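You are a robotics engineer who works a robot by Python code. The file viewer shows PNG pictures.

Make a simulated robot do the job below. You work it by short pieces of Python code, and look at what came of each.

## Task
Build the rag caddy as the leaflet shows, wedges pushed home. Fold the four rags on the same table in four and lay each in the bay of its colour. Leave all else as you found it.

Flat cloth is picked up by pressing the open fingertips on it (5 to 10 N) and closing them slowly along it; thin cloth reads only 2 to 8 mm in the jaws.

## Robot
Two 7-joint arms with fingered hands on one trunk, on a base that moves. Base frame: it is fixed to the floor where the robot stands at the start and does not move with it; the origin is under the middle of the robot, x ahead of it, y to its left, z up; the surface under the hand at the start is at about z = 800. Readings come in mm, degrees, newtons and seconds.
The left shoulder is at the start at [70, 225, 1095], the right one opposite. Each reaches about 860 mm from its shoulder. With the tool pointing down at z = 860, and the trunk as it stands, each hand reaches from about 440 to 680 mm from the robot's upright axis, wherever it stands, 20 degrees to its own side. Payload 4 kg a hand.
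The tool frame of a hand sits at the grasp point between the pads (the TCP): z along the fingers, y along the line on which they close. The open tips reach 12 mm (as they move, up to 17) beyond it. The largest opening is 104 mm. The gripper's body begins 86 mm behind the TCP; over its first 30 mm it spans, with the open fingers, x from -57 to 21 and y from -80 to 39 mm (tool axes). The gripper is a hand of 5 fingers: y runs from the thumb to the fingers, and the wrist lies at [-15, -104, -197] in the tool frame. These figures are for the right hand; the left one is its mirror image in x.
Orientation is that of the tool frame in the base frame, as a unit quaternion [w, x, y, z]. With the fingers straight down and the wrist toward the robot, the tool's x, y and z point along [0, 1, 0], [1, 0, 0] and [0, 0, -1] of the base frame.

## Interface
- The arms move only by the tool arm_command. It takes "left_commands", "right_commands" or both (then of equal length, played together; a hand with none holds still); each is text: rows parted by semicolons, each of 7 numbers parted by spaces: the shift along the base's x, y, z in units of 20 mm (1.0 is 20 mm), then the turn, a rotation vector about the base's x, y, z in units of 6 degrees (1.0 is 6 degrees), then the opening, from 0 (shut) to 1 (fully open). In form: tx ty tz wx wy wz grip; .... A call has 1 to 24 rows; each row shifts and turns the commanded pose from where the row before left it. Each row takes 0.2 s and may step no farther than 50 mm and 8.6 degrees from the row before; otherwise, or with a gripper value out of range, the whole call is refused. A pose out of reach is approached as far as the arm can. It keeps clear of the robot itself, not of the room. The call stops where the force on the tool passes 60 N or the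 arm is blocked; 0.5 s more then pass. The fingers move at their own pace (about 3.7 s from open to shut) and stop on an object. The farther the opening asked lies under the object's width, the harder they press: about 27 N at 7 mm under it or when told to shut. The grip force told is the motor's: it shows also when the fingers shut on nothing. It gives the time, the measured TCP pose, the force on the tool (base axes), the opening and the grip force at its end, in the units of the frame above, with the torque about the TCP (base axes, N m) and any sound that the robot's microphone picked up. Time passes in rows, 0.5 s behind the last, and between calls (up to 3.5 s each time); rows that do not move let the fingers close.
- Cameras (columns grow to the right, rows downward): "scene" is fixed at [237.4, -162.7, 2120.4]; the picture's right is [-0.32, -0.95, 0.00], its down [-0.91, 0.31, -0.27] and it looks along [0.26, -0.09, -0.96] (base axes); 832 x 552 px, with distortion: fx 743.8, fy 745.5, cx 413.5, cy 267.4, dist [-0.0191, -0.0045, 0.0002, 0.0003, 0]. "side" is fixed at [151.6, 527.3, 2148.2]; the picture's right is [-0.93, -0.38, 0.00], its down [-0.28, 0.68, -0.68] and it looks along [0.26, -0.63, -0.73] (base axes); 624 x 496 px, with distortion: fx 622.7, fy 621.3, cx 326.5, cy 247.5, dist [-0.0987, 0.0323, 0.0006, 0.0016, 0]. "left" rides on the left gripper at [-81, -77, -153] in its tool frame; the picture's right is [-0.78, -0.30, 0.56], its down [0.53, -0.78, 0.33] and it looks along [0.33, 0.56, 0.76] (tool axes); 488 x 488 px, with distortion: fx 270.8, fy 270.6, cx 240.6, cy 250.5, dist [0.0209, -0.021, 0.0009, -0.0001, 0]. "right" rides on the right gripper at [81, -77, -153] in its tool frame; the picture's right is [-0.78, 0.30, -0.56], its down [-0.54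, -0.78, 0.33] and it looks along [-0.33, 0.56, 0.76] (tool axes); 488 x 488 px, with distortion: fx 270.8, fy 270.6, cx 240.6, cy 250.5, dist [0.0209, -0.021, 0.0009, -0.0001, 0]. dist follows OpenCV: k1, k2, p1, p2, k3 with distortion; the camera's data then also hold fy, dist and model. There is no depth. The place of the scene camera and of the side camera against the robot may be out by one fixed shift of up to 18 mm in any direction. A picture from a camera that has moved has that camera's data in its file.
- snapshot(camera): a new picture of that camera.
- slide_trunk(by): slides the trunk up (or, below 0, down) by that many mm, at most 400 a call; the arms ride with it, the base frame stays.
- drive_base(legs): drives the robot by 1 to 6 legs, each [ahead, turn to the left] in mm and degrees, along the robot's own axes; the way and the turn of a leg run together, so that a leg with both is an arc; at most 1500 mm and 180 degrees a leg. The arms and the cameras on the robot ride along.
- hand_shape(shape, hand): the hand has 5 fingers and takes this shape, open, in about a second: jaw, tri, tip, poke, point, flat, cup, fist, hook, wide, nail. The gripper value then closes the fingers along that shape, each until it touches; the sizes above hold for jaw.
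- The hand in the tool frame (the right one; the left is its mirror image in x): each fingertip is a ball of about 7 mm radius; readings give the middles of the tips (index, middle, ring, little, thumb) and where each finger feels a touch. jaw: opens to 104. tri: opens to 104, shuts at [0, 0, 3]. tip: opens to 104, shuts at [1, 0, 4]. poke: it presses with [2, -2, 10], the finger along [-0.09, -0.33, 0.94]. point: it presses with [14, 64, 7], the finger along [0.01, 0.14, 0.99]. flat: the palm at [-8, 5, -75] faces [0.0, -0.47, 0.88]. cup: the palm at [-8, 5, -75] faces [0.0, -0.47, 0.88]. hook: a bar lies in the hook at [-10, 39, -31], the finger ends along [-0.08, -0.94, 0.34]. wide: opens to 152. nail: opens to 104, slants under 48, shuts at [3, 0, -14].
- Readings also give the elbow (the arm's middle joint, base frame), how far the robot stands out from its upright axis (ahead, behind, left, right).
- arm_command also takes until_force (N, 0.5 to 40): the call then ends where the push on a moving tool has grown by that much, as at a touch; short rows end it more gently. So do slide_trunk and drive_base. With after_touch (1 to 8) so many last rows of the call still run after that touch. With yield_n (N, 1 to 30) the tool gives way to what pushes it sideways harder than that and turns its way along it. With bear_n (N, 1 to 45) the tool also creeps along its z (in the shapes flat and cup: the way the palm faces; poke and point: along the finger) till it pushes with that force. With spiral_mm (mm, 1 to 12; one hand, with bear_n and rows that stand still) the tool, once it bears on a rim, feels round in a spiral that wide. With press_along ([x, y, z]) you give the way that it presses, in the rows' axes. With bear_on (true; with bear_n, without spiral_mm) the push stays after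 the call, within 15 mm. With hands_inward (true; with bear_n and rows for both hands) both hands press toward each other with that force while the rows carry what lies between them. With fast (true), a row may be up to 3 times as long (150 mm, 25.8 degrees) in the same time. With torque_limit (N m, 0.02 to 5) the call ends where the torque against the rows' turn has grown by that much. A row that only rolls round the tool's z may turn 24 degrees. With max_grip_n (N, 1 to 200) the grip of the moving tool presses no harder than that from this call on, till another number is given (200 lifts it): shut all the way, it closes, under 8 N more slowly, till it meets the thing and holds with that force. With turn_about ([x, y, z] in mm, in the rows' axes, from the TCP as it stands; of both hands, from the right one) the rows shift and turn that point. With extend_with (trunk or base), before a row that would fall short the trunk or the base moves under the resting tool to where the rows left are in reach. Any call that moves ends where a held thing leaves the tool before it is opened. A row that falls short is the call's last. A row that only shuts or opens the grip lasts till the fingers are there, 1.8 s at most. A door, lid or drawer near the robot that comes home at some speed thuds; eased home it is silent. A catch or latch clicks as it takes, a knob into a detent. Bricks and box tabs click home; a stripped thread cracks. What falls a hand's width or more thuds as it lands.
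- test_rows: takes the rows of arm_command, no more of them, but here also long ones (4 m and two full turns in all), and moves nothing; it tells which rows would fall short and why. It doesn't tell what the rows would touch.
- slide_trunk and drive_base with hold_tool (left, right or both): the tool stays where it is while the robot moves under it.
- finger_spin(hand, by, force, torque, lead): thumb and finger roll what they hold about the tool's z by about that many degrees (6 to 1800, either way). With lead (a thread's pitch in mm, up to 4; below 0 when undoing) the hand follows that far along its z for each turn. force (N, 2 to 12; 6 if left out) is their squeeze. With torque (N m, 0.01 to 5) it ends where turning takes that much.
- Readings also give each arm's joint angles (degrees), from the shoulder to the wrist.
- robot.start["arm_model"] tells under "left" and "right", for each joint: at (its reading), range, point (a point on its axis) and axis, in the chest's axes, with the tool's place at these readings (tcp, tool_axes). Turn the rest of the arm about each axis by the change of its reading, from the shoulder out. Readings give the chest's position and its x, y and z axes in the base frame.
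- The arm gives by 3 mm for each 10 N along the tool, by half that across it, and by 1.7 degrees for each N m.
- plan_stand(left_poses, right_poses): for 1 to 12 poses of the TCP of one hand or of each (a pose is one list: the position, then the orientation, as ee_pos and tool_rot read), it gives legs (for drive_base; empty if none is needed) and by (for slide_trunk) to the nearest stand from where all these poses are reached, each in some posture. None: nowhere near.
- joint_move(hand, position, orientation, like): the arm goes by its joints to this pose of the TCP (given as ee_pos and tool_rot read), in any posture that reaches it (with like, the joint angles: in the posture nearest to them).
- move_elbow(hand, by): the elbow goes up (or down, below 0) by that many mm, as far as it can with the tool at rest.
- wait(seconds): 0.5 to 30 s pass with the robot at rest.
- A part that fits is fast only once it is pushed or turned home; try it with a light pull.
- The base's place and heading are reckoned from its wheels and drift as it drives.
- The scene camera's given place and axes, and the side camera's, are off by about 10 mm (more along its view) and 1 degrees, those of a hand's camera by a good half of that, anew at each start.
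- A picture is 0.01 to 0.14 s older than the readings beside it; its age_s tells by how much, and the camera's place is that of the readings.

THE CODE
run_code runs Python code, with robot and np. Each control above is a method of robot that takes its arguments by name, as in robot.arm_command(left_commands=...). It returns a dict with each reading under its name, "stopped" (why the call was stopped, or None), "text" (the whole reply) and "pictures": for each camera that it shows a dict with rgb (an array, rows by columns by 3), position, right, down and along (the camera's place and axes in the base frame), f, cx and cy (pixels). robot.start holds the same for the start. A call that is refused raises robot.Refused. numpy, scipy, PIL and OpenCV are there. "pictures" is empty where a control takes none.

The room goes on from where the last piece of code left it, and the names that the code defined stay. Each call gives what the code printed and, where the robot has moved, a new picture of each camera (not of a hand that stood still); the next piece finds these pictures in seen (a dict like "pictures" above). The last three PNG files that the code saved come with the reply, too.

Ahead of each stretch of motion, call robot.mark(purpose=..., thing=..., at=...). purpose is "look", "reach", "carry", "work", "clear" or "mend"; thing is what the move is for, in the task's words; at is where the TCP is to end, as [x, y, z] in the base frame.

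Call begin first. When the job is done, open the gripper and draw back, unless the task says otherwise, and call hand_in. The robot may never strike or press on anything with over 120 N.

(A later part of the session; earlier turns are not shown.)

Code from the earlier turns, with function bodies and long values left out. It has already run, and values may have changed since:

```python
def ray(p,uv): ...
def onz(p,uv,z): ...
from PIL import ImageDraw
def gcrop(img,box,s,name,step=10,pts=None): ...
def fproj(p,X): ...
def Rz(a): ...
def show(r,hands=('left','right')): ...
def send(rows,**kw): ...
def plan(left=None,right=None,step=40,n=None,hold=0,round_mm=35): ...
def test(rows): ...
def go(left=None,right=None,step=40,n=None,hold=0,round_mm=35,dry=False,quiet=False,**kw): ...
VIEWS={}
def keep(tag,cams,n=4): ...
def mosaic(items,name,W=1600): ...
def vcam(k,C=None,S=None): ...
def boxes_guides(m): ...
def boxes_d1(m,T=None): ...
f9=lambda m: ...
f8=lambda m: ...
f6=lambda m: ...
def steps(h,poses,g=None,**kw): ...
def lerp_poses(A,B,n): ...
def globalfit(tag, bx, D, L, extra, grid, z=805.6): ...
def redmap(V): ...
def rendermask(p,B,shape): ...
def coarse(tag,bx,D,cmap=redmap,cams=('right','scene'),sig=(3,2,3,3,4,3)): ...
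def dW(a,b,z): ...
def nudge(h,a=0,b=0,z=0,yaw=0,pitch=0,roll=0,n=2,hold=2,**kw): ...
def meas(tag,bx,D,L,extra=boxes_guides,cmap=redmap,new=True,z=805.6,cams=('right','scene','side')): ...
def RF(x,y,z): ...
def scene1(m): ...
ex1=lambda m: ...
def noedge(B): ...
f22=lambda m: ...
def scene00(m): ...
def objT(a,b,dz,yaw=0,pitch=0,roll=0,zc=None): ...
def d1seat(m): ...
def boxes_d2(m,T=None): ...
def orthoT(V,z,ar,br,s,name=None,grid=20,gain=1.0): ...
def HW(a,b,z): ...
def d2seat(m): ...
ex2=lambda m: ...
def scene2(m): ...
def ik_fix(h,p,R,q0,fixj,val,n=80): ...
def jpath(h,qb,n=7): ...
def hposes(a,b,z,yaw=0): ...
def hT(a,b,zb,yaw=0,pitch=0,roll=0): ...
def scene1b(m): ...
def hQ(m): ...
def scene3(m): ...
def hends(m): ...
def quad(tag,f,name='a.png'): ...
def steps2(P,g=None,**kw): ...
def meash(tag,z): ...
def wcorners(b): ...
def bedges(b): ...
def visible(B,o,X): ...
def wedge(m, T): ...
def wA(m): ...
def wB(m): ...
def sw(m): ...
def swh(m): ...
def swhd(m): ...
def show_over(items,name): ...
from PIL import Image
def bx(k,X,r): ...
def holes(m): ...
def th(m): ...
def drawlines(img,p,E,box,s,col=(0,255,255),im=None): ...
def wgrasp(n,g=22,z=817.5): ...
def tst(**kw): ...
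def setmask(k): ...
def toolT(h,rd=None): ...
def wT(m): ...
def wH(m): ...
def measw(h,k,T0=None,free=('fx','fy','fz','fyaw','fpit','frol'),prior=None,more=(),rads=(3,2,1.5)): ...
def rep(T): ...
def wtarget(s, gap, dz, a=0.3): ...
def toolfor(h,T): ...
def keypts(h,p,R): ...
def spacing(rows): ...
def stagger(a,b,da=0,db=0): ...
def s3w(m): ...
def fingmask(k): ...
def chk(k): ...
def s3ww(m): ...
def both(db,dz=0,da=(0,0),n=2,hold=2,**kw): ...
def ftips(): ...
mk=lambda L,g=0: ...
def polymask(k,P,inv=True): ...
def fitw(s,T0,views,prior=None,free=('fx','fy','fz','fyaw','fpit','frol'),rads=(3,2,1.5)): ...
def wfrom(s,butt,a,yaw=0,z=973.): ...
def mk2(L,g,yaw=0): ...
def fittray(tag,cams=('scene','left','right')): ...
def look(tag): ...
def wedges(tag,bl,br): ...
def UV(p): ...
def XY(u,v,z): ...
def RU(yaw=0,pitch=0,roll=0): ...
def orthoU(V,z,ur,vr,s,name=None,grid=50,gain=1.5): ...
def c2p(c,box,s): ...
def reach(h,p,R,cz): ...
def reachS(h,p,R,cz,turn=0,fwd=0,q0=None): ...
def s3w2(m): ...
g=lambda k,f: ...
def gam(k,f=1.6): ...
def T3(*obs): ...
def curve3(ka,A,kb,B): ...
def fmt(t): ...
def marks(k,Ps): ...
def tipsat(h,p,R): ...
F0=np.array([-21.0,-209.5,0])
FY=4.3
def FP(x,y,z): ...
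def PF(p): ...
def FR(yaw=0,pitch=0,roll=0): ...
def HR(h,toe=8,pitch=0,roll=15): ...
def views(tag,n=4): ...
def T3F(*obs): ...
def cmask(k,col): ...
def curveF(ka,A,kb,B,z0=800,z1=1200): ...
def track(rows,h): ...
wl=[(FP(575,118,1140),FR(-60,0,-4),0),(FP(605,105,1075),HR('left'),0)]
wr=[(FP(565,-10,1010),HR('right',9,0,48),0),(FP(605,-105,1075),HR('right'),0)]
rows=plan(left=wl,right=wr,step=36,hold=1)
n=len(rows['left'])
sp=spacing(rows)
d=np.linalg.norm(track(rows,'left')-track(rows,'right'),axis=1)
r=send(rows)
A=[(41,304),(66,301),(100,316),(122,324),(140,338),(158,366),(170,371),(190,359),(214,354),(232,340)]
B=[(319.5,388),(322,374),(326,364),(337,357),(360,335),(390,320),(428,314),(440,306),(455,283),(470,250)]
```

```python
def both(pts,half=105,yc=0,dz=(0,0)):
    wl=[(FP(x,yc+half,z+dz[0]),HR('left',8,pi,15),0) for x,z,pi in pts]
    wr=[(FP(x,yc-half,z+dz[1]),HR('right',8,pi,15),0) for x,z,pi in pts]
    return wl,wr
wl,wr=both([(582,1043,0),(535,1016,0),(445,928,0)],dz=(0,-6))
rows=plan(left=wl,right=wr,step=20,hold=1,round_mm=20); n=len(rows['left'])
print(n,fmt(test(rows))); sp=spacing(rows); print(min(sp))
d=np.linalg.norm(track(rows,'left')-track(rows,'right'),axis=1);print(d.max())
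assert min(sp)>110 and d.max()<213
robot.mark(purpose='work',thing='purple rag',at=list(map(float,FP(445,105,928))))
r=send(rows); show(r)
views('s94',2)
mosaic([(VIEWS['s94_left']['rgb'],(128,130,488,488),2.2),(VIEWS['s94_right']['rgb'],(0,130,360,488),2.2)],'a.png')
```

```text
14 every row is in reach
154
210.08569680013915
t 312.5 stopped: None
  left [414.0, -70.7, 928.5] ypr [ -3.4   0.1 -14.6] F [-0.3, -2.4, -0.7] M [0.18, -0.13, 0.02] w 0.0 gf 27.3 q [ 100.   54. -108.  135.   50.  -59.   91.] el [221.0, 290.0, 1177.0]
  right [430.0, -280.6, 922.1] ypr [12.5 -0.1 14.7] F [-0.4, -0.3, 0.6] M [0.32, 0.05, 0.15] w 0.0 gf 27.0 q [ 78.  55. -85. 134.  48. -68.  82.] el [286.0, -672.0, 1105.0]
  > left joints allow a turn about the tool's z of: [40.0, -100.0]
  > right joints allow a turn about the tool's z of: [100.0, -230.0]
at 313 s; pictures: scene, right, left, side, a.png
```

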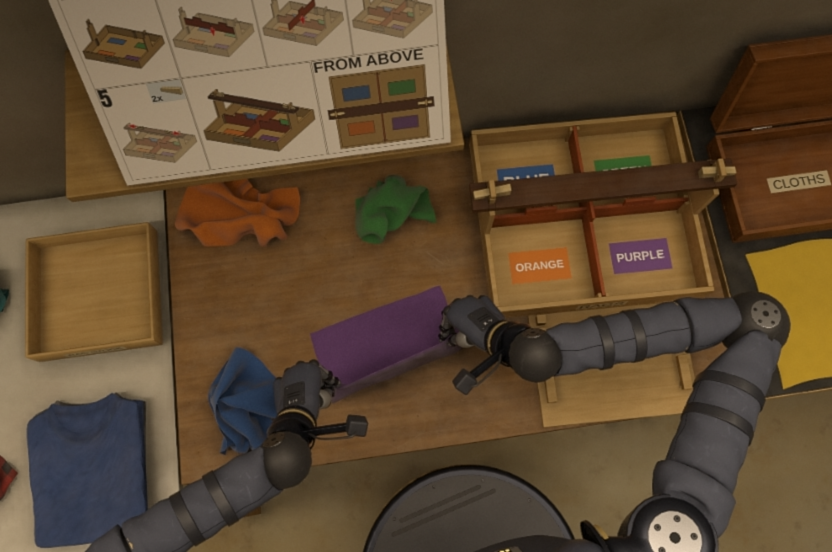

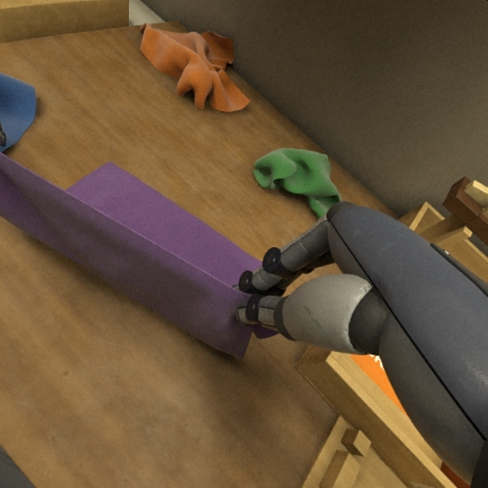

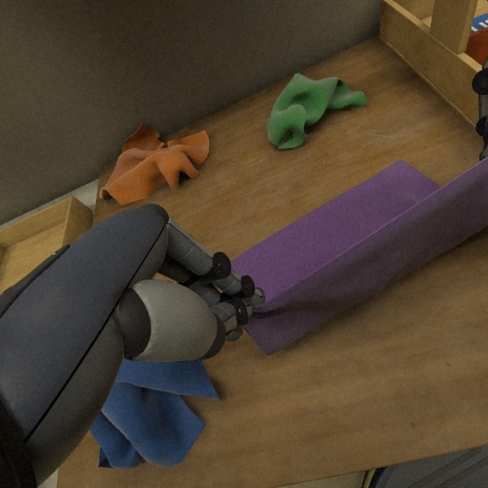

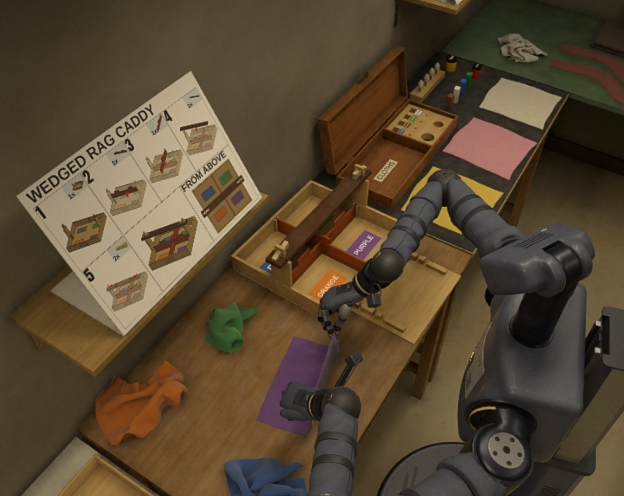

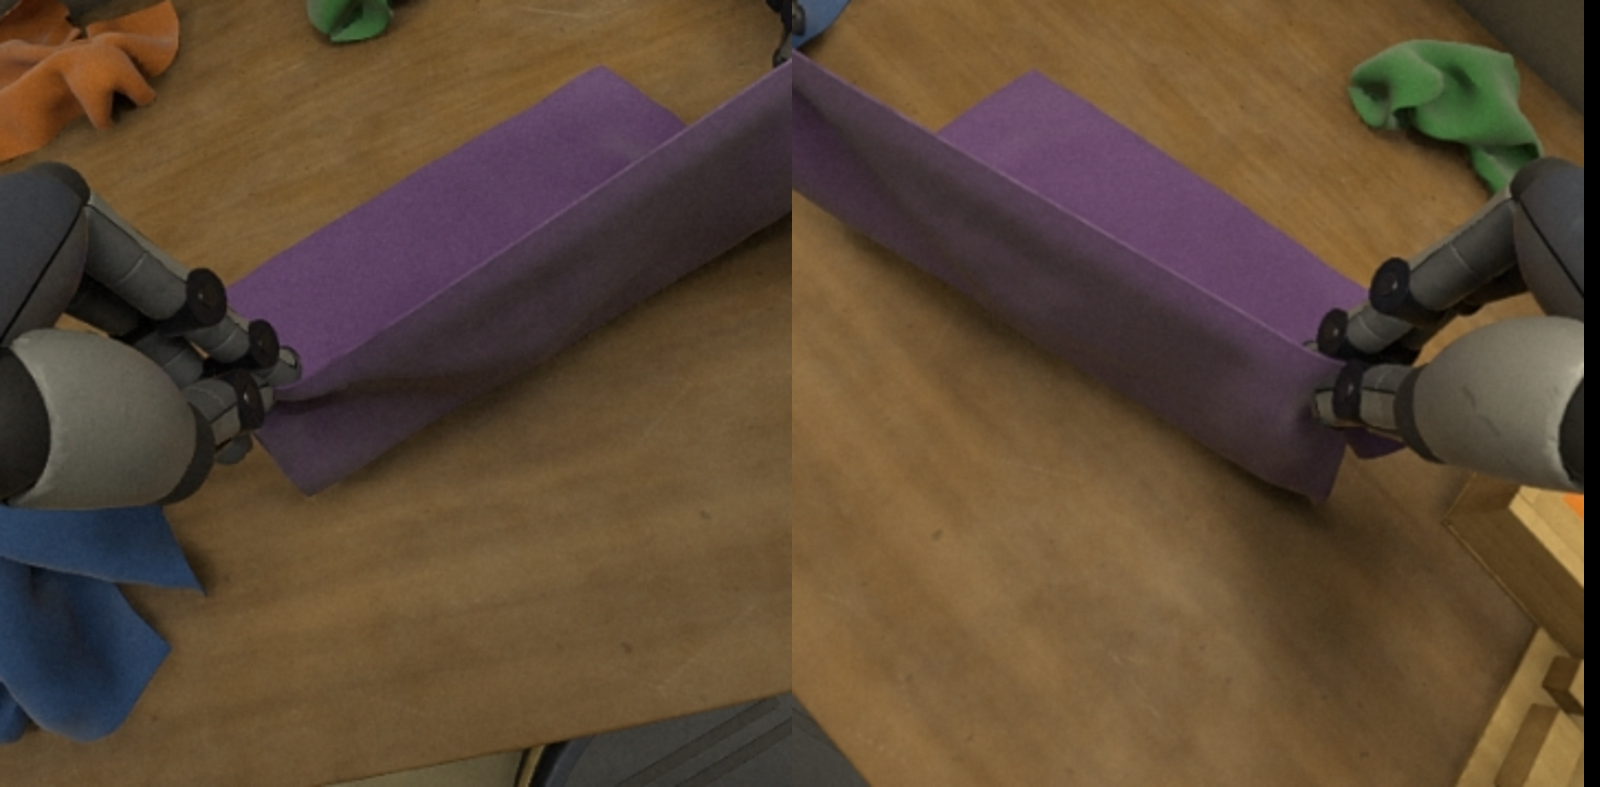

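```python
def OZ(k,uv,z=802): return PF(onz(vcam(k),np.array(uv,float),z).ravel())
print('far left',OZ('s94_right',(110.5,161.5)),OZ('s94_scene',(311,333)),OZ('s94_side',(257,419)),T3F(('s94_right',(110.5,161.5)),('s94_scene',(311,333)),('s94_side',(257,419))))
print('far right',OZ('s94_left',(402,159.5)),OZ('s94_scene',(441,286)),OZ('s94_side',(294,337)),T3F(('s94_left',(402,159.5)),('s94_scene',(441,286)),('s94_side',(294,337))))
print('near',OZ('s94_left',(269,355),808),OZ('s94_right',(242,358),808))
print(T3F(('s94_left',(269,355)),('s94_side',(307,433))))
```

```text
far left [569.  110.4 802. ] [568.9 110.7 802. ] [566.2 112.  802. ] (array([568.3, 110.9, 801.2]), [1.1, 0.8, 1.9])
far right [ 559.7 -140.   802. ] [ 560.2 -141.   802. ] [ 559.6 -135.3  802. ] (array([ 561.4, -141. ,  797.5]), [1.9, 0.6, 2.4])
near [439.6 119.8 808. ] [ 444.7 -143.5  808. ]
(array([438.6, 117.9, 818.8]), [1.7, 1.7])
at 313 s; pictures: none, as the robot has not moved
```

```python
def OX(k,uv,x):
    c=vcam(k);o=PF(c['position']);d=PF(c['position']+ray(c,np.array(uv,float))[0])-o
    return o+d*(x-o[0])/d[0]
views('s94',4)
gcrop(gam('s94_right',1.5),(160,250,320,370),6,'a.png',step=10)
gcrop(gam('s94_left',1.5),(200,250,340,370),6,'b.png',step=10)
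for uv in [(10,158),(66,190),(150,240),(200,270),(235,289)]: print(OX('s94_right',uv,445))
for uv in [(480,163),(440,187),(350,245),(290,289),(270,302)]: print(OX('s94_left',uv,445))
print(curveF('s94_right',[(10,158),(66,190),(150,240),(200,270),(235,289)],'s94_side',[(338,335),(331,360),(322,390),(316,410)],850,1000))
gcrop(gam('s94_side',1.5),(280,300,370,440),6,'c.png',step=10)
```

```text
[445.   50.3 946.4]
[445.   30.3 926.4]
[445.  -37.6 942.4]
[445.  -69.6 942.4]
[445.  -85.6 942.4]
[445.  -81.1 886.9]
[445.  -55.2 886.9]
[445.   16.  919.3]
[445.   74.3 899.8]
[445.   93.7 899.8]
[[418.2  29.7 974.6   0.1]
 [419.5   3.1 974.4   0. ]
 [422.6 -37.7 970.    0. ]
 [424.7 -64.6 966.8   0.1]
 [436.5 -86.6 946.2   4.2]]
at 313 s; pictures: a.png, b.png, c.png
```

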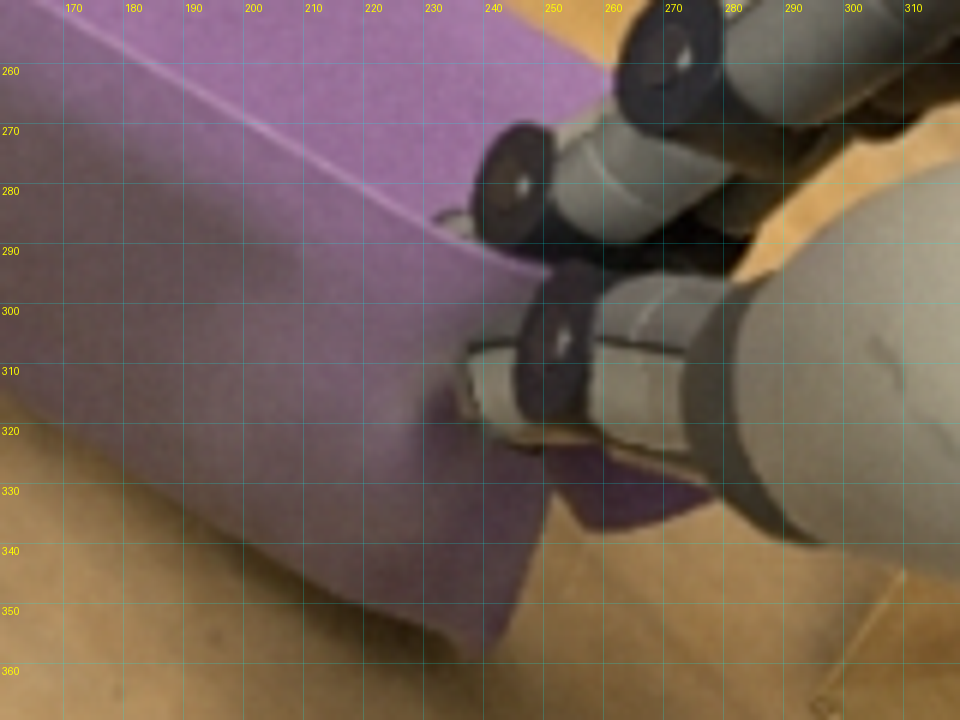

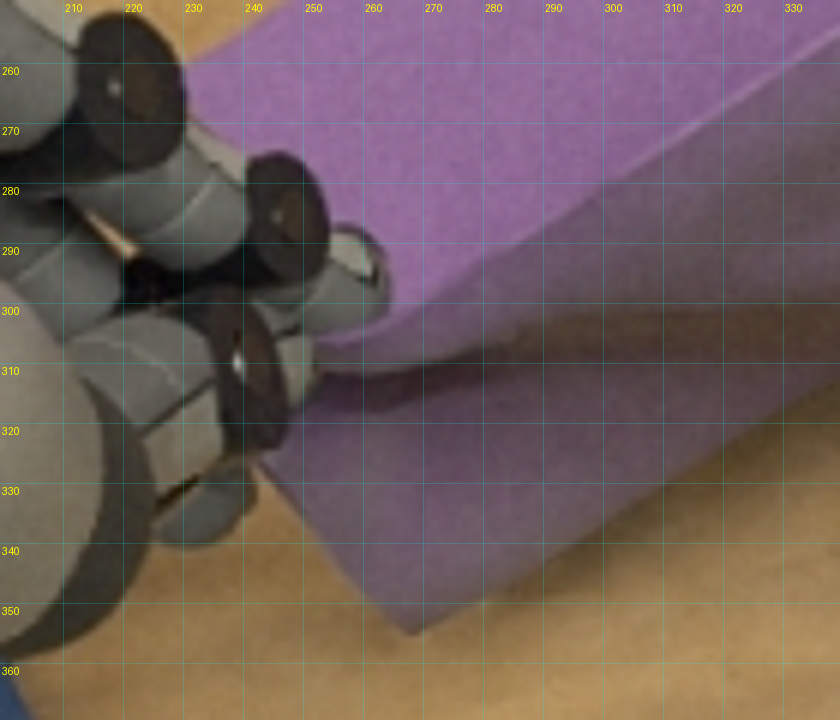

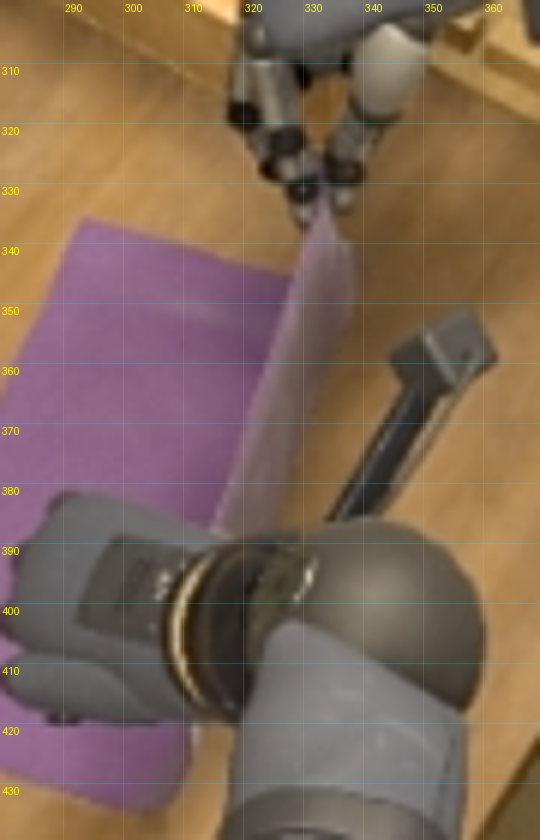

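```python
wl=[(FP(482,104,911),HR('left',8,5,15),0),(FP(527,103,864),HR('left',8,13,15),0),(FP(563,102,819),HR('left',8,20,15),0)]
wr=[(FP(473,-105.5,905),HR('right',8,5,15),0),(FP(509,-106,860),HR('right',8,13,15),0),(FP(538,-106.5,819),HR('right',8,20,15),0)]
rows=plan(left=wl,right=wr,step=20,hold=1,round_mm=30); n=len(rows['left'])
print(n,fmt(test(rows))); sp=spacing(rows); print(min(sp))
d=np.linalg.norm(track(rows,'left')-track(rows,'right'),axis=1);print(d.max())
assert min(sp)>110 and d.max()<213
robot.mark(purpose='work',thing='purple rag',at=list(map(float,FP(563,102,819))))
r=send(rows); show(r)
views('s95',2)
mosaic([(VIEWS['s95_left']['rgb'],(128,130,488,488),2.2),(VIEWS['s95_right']['rgb'],(0,130,360,488),2.2)],'a.png')
```

```text
11 every row is in reach
138
210.36250594513305
t 315.1 stopped: None
  left [533.3, -65.5, 818.6] ypr [ -4.2  20.  -15.4] F [-1.9, -3.2, -0.1] M [0.3, -0.19, 0.15] w 0.0 gf 27.3 q [  89.   35. -110.   88.   84.  -48.   56.] el [301.0, 212.0, 1138.0]
  right [523.6, -275.8, 818.6] ypr [12.2 20.2 14.9] F [-0.8, -0.2, 0.1] M [0.22, 0.0, 0.0] w 0.0 gf 27.5 q [ 73.  40. -87.  95.  70. -62.  57.] el [335.0, -604.0, 1073.0]
  > left joints allow a turn about the tool's z of: [100.0, -120.0]
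  > right joints allow a turn about the tool's z of: [130.0, -120.0]
at 315 s; pictures: scene, right, left, side, a.png
```

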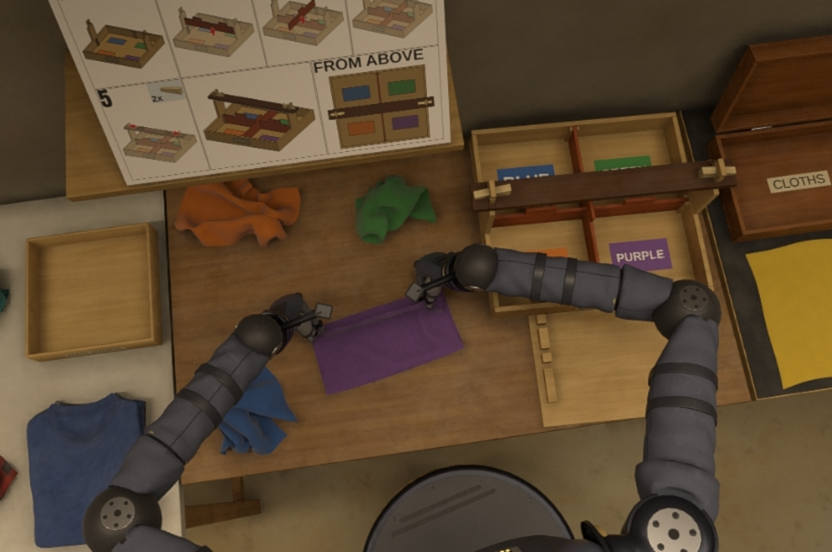

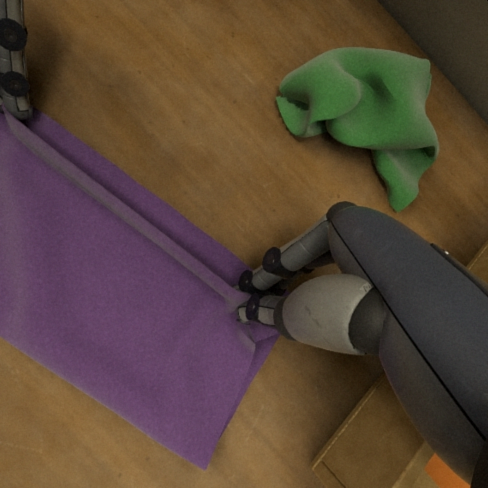

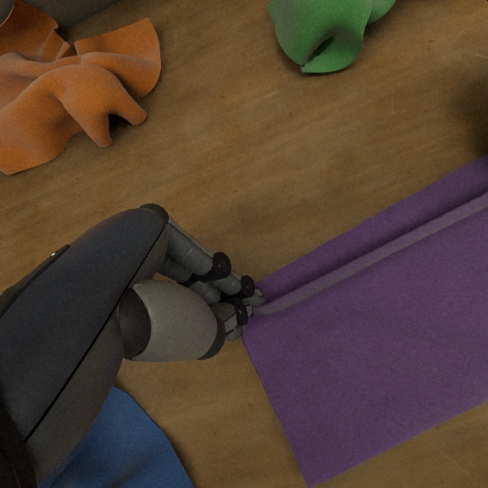

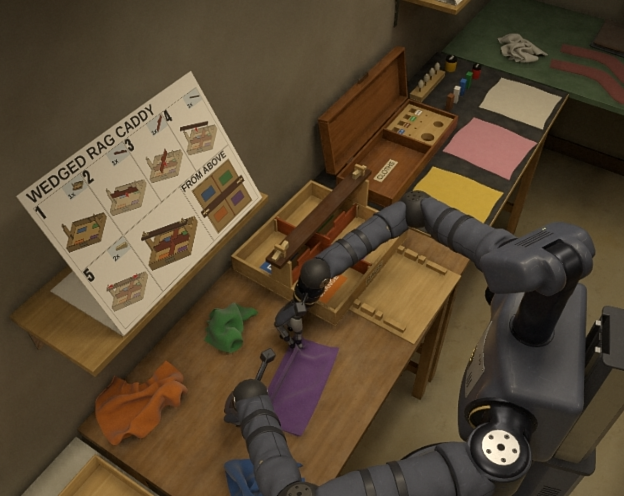

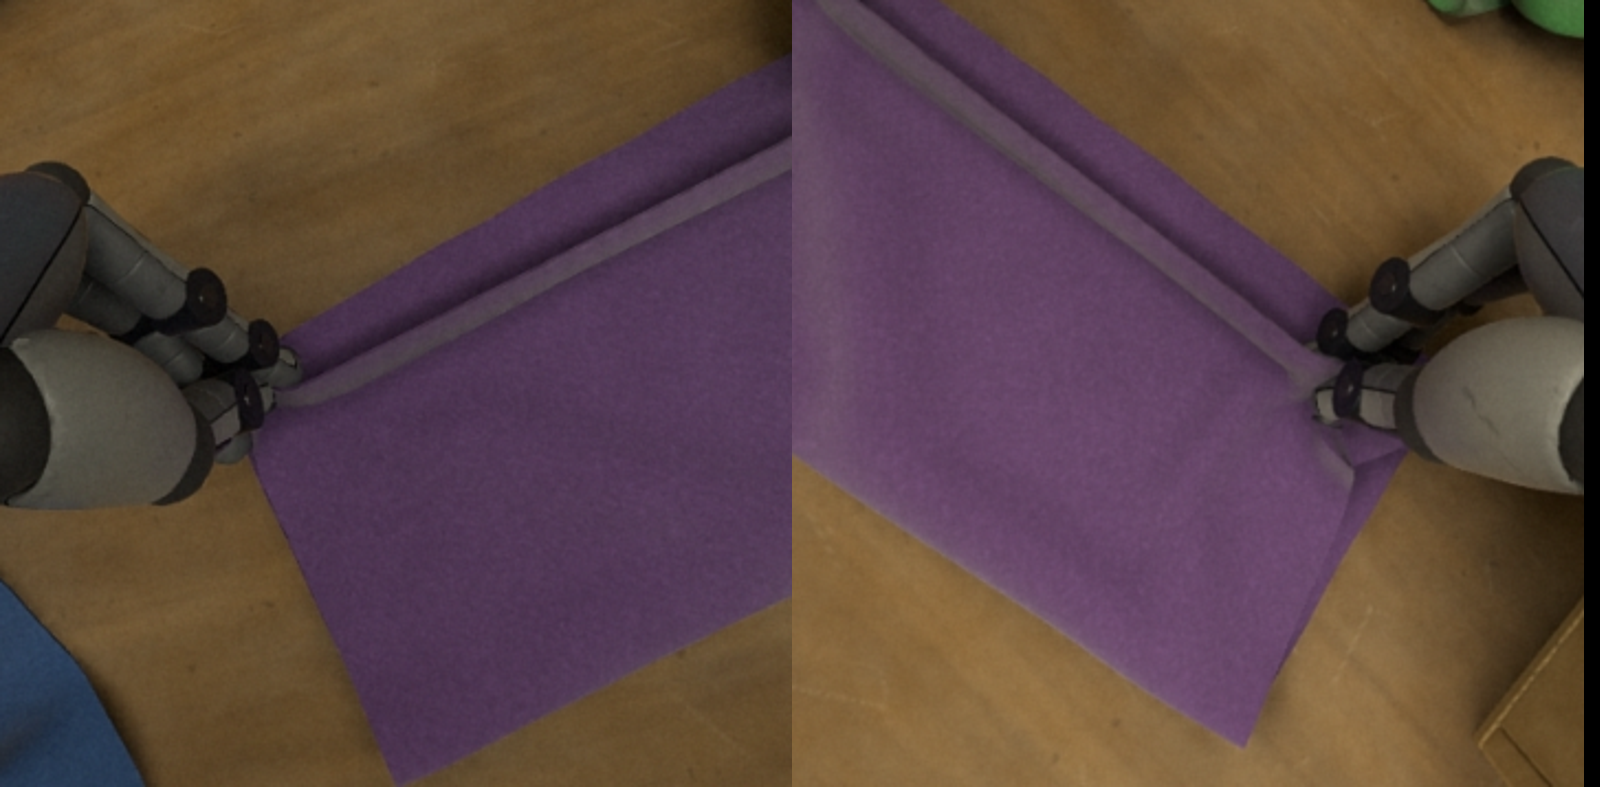

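```python
print('fold left',OZ('s95_left',(309,487),806),OZ('s95_scene',(326,393),806))
print('fold right',OZ('s95_right',(206,469),806),OZ('s95_scene',(463,348),806))
print('far edge',OZ('s95_left',(262,280)),OZ('s95_left',(487,155)),OZ('s95_right',(68,130)),OZ('s95_right',(248,268)))
print('side',OZ('s95_left',(243,338),806),OZ('s95_right',(277,335)),OZ('s95_right',(255,345),808))
print('top edge foot', OZ('s95_left',(400,250),808),OZ('s95_right',(130,229),808))
print('top edge', OZ('s95_left',(400,237),818),OZ('s95_right',(130,214),818))
```

```text
fold left [452.  122.3 806. ] [457.1 122.8 806. ]
fold right [ 438.2 -136.3  806. ] [ 438.8 -132.4  806. ]
far edge [573.7  79.1 802. ] [562.2 -94.2 802. ] [575.1  66.  802. ] [562.3 -93.9 802. ]
side [546.4 111.8 806. ] [ 532.  -137.9  802. ] [ 517.9 -125.   808. ]
top edge foot [540.6  -7.9 808. ] [539.2 -10.3 808. ]
top edge [547.5  -9.1 818. ] [546.3  -7.4 818. ]
at 315 s; pictures: none, as the robot has not moved
```

```python
def bxF(k,P,r):
    c=vcam(k);uv=fproj(c,np.array([FP(*P)]))[0];d=np.linalg.norm(FP(*P)-c['position']);q=r*(740 if 'scene' in k else 620 if 'side' in k else 271)/d
    return tuple(int(v) for v in (uv[0]-q,uv[1]-q,uv[0]+q,uv[1]+q))
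def multi(keys,P,r,name,size=530,f=1.4):
    its=[]
    for k in keys:
        b=bxF(k,P,r); its.append((gam(k,f),b,size/(b[2]-b[0]))); print(k,b,round(size/(b[2]-b[0]),2))
    mosaic(its,name)
multi(['s90_scene','s89_left','s90_right','s91_right','s94_left','s88_right'],(470,260,810),130,'a.png')
```

```text
s90_scene (178, 344, 320, 486) 3.73
s89_left (253, 387, 382, 516) 4.11
s90_right (80, 267, 230, 417) 3.53
s91_right (84, 299, 250, 465) 3.19
s94_left (47, 295, 246, 494) 2.66
s88_right (-64, 275, 61, 401) 4.24
at 315 s; pictures: a.png
```

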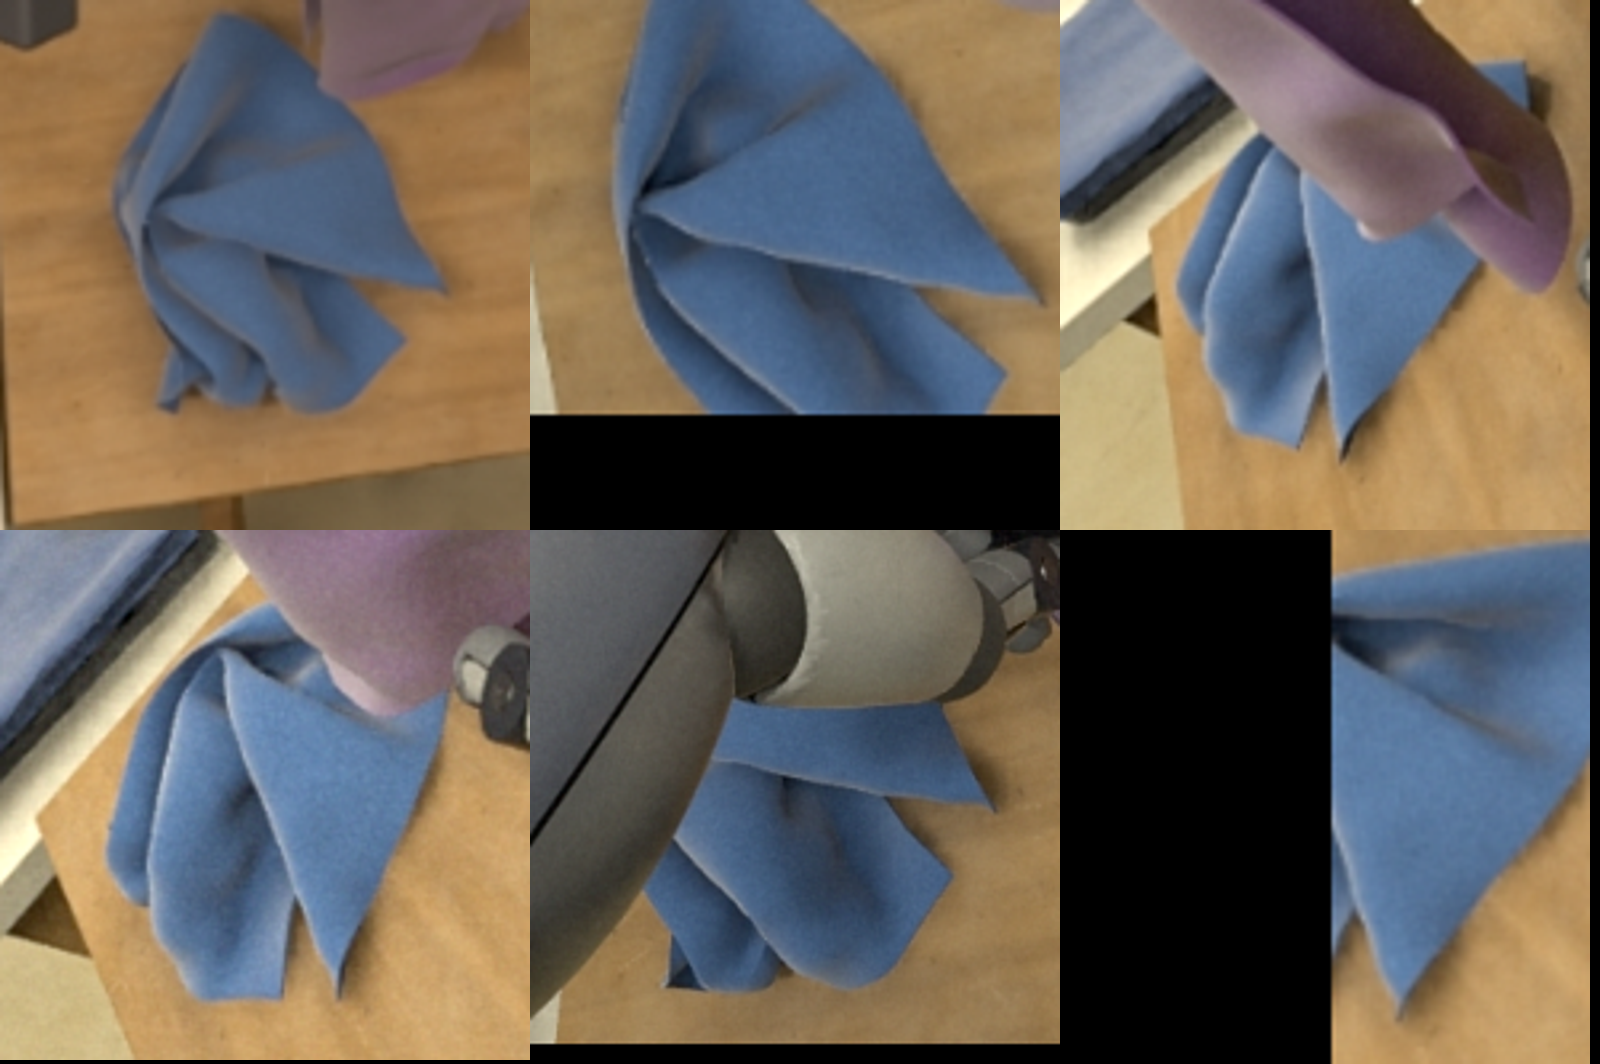

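```python
robot.mark(purpose='clear',thing='purple rag',at=list(map(float,FP(575,104,850))))
wl=[(FP(567,102,820),HR('left',8,20,15),0.26),(FP(571,102,825),HR('left',8,20,15),0.26)]
wr=[(FP(542,-106.5,820),HR('right',8,20,15),0.26),(FP(547,-106.5,825),HR('right',8,20,15),0.26)]
rows=plan(left=wl,right=wr,n=5)
for h in rows:
    for i,r_ in enumerate(rows[h]): r_[6]=0.26
    rows[h][0][6]=0
r=send(rows); show(r)
wl=[(FP(583,112,865),HR('left',8,15,12),0.26),(FP(520,240,935),HR('left',12,4,4),0.26),(FP(445,325,930),FR(-15,0,0),0.26)]
wr=[(FP(562,-108,872),HR('right',14,15,12),0.3),(FP(535,-60,890),FR(55,5,5),0.45),(FP(506,-11,868),FR(87,0,0),0.48)]
rows=plan(left=wl,right=wr,step=38,hold=0); n=len(rows['left'])
print(n,fmt(test(rows))); sp=spacing(rows); print(sp)
assert min(sp)>110
robot.mark(purpose='reach',thing='purple rag',at=list(map(float,FP(506,-11,868))))
r=send(rows); show(r)
views('s96',4)
mosaic([(VIEWS['s96_left']['rgb'],(128,130,488,488),2.2),(VIEWS['s96_right']['rgb'],(0,130,400,488),2.0)],'a.png')
```

```text
t 316.6 stopped: None
  left [540.8, -65.1, 825.1] ypr [ -3.5  19.9 -14.8] F [-1.7, -3.0, -2.0] M [0.15, -0.13, -0.06] w 28.1 gf 0.1 q [  89.   34. -109.   87.   85.  -49.   56.] el [303.0, 209.0, 1141.0]
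  right [533.2, -274.8, 824.9] ypr [12.2 20.1 14.9] F [-1.7, -3.2, -0.1] M [0.43, -0.23, -0.18] w 27.7 gf 0.0 q [ 74.  39. -88.  93.  72. -62.  56.] el [340.0, -600.0, 1079.0]
  > left joints allow a turn about the tool's z of: [100.0, -110.0]
  > right joints allow a turn about the tool's z of: [120.0, -120.0]
14 every row is in reach
[138, 142, 154, 170, 188, 207, 227, 248, 270, 291, 312, 334, 342, 347]
t 319.9 stopped: None
  left [397.8, 148.9, 930.0] ypr [-10.4  -0.   -0.2] F [0.5, -1.0, -1.5] M [0.15, 0.03, -0.11] w 27.4 gf 0.1 q [ 109.   88. -114.  129.   68.  -53.   33.] el [37.0, 350.0, 1152.0]
  right [483.6, -181.5, 867.7] ypr [91.4 -0.1  0.3] F [-2.5, -3.3, -1.6] M [0.58, -0.43, -0.21] w 47.9 gf 0.1 q [ 74.  31. -83.  94.  95. -56. -31.] el [359.0, -562.0, 1073.0]
  > left joints allow a turn about the tool's z of: [200.0, -130.0]
  > right joints allow a turn about the tool's z of: [180.0, -150.0]
at 320 s; pictures: scene, right, left, side, a.png
```

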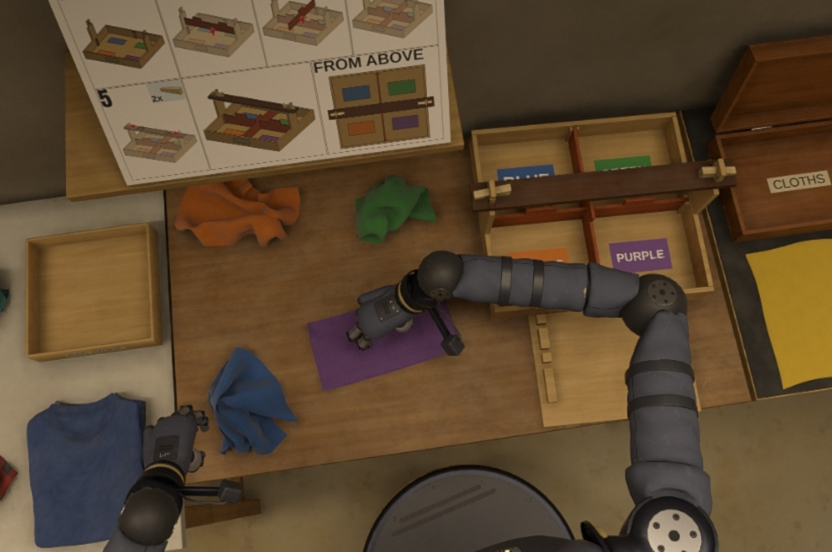

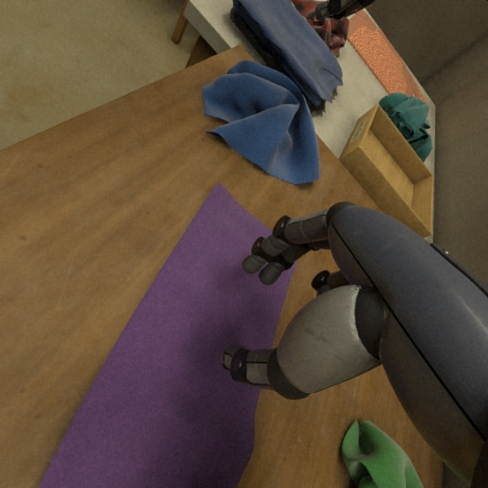

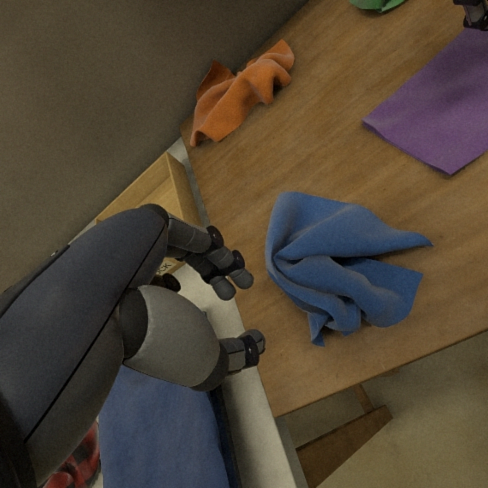

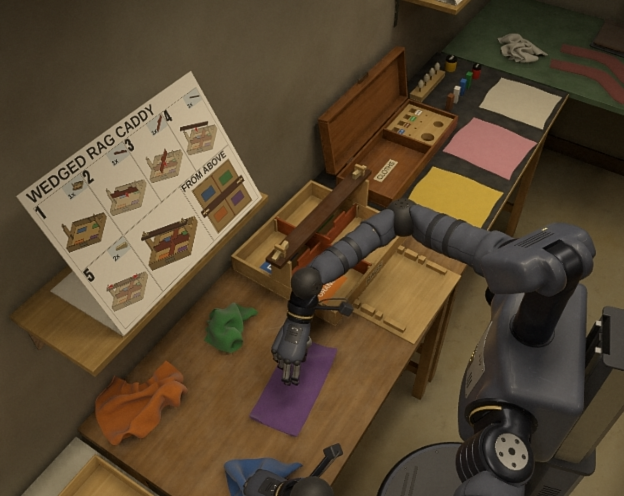

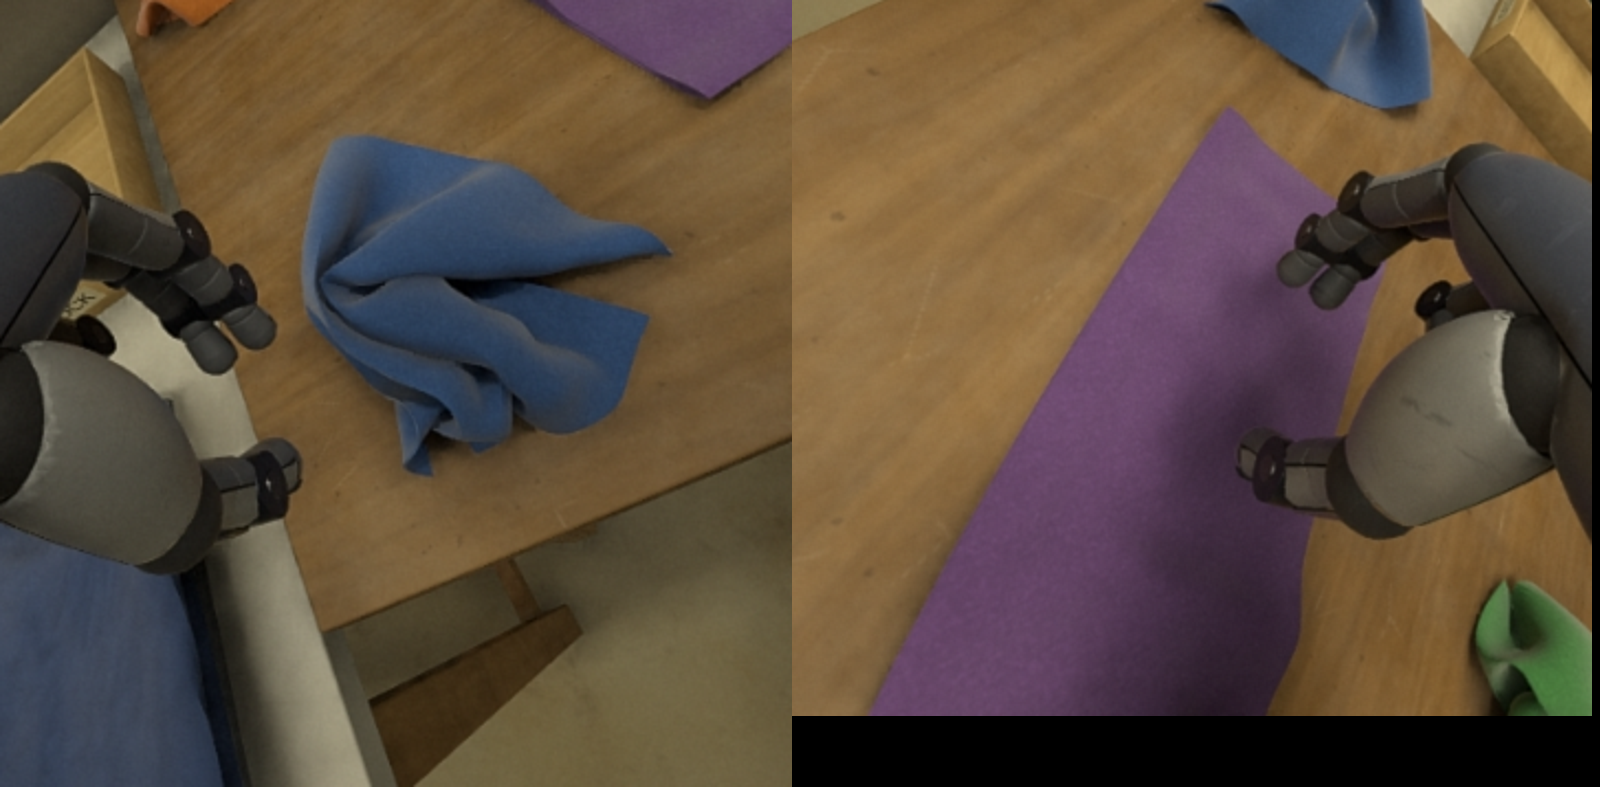

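```python
def orthoF(k,z,xr,yr,s,name=None,f=1.4,grid=50):
    c=vcam(k); xs=np.arange(xr[1],xr[0],-1/s); ys=np.arange(yr[1],yr[0],-1/s)
    Y,X=np.meshgrid(ys,xs); P=np.c_[X.ravel(),Y.ravel(),np.full(X.size,z)]@Rz(FY).T+F0
    uv=fproj(c,P).astype(np.float32); front=((P-c['position'])@c['along'])>20; uv[~front]=-10
    import cv2
    im=cv2.remap(gam(k,f),uv[:,0].reshape(X.shape),uv[:,1].reshape(X.shape),cv2.INTER_CUBIC)
    I=Image.fromarray(im); d=ImageDraw.Draw(I,'RGBA')
    for x in range(int(np.ceil(xr[0]/grid))*grid,xr[1],grid): d.line([(0,(xr[1]-x)*s),(I.width,(xr[1]-x)*s)],fill=(0,255,255,70)); d.text((2,(xr[1]-x)*s+1),str(x),fill=(255,255,0))
    for y in range(int(np.ceil(yr[0]/grid))*grid,yr[1],grid): d.line([((yr[1]-y)*s,0),((yr[1]-y)*s,I.height)],fill=(0,255,255,70)); d.text(((yr[1]-y)*s+2,2),str(y),fill=(255,255,0))
    if name: I.save(name)
    return np.array(I)
ims=[orthoF(k,806,(420,610),(-170,150),2.5,grid=20) for k in ('s96_scene','s96_side','s96_right','s96_left')]
Image.fromarray(np.vstack([np.hstack(ims[:2]),np.hstack(ims[2:])])).save('a.png')
```

```text
at 320 s; pictures: a.png
```

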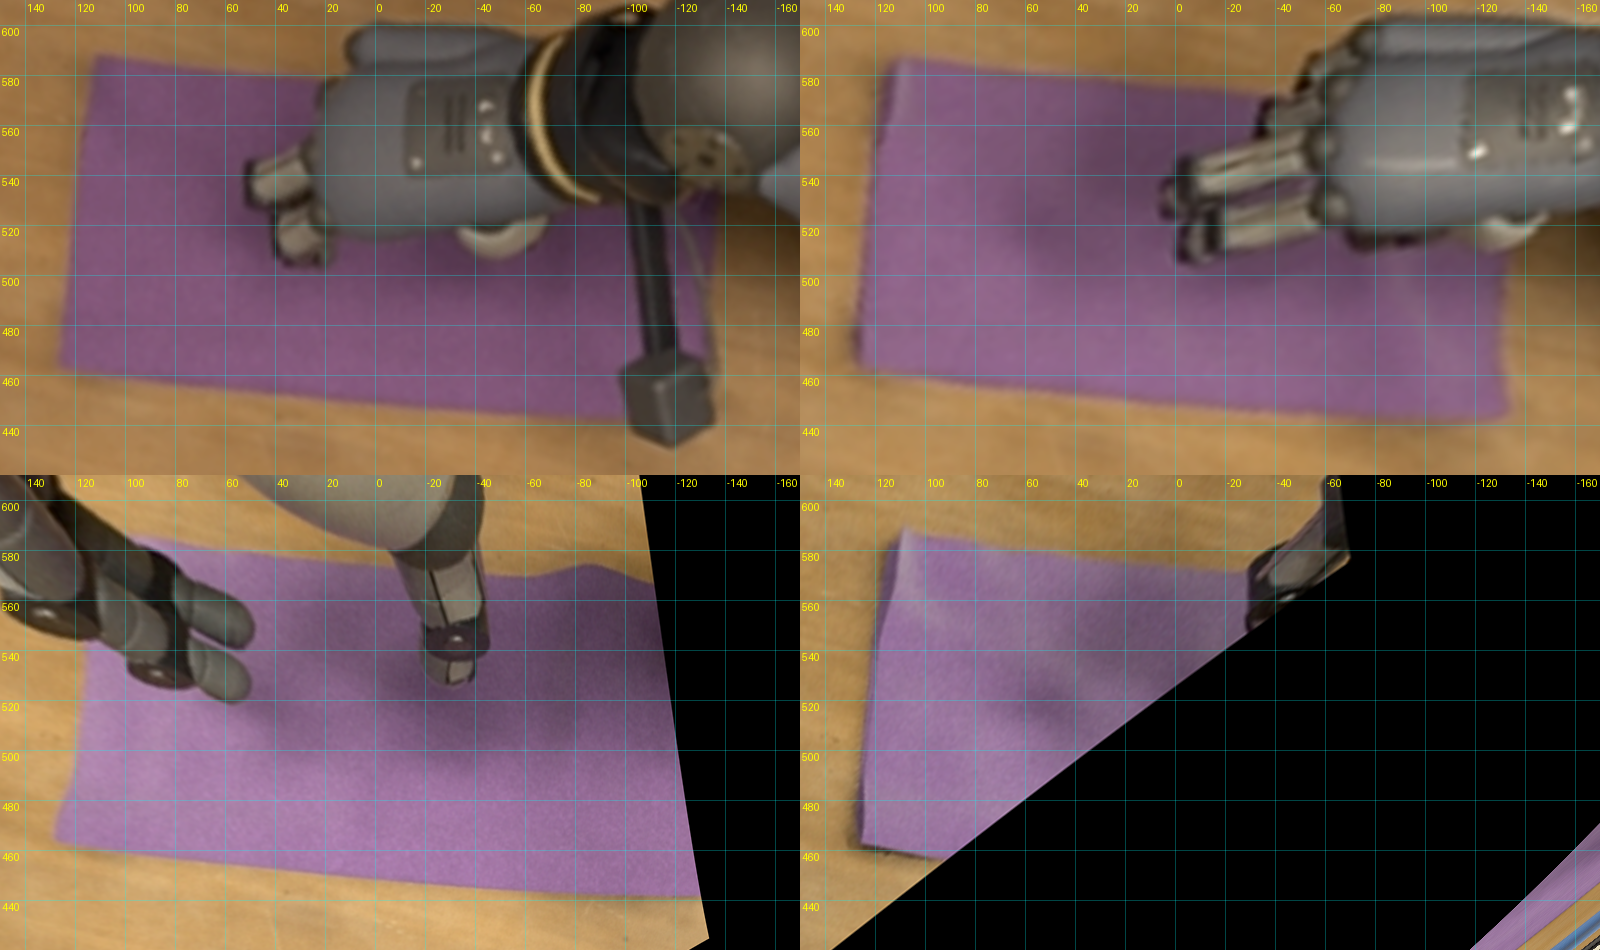

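```python
RP=FR(85,0,0)
robot.mark(purpose='reach',thing='purple rag',at=list(map(float,FP(511,-8,815))))
r=go(right=[(FP(511,-8,821),RP,0.48)],step=20)
robot.mark(purpose='work',thing='purple rag',at=list(map(float,FP(511,-8,813))))
r=send({'right':[[0]*6+[0.48]]*5+[[0]*6+[0]]*3},bear_n=7); show(r,['right']); print(r['right_fingertips'])
keep('s97',['right','left','side','scene'],2)
mosaic([(gam('s97_right',1.3),(60,130,460,488),2.2),(gam('s97_side',1.4),(240,330,350,450),6)],'a.png')
```

```text
t 321.0 stopped: None
  right [489.5, -179.9, 821.2] ypr [89.5  0.1 -0. ] F [-1.9, -2.8, 0.8] M [0.36, -0.25, -0.11] w 47.9 gf 0.1 q [ 70.  30. -85.  91.  91. -52. -32.] el [355.0, -555.0, 1050.0]
  > right joints allow a turn about the tool's z of: [190.0, -140.0]
t 325.1 stopped: None
  right [489.5, -179.4, 813.1] ypr [89.5 -0.  -0.2] F [-2.3, -3.1, 8.5] M [0.06, -0.17, -0.1] w 0.0 gf 27.1 q [ 69.  30. -85.  90.  90. -52. -32.] el [354.0, -554.0, 1045.0]
  > left_mean force: [-0.02, -0.16, -0.29]
  > right_mean force: [-2.23, -2.55, 5.64]
  > right joints allow a turn about the tool's z of: [190.0, -140.0]
[[8.8, 0.9, 3.7], [-8.7, 2.9, 2.5], [-25.2, -5.7, -64.0], [-37.2, -7.2, -69.3], [0.3, -10.2, 2.8]]
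at 325 s; pictures: scene, right, side, a.png
```

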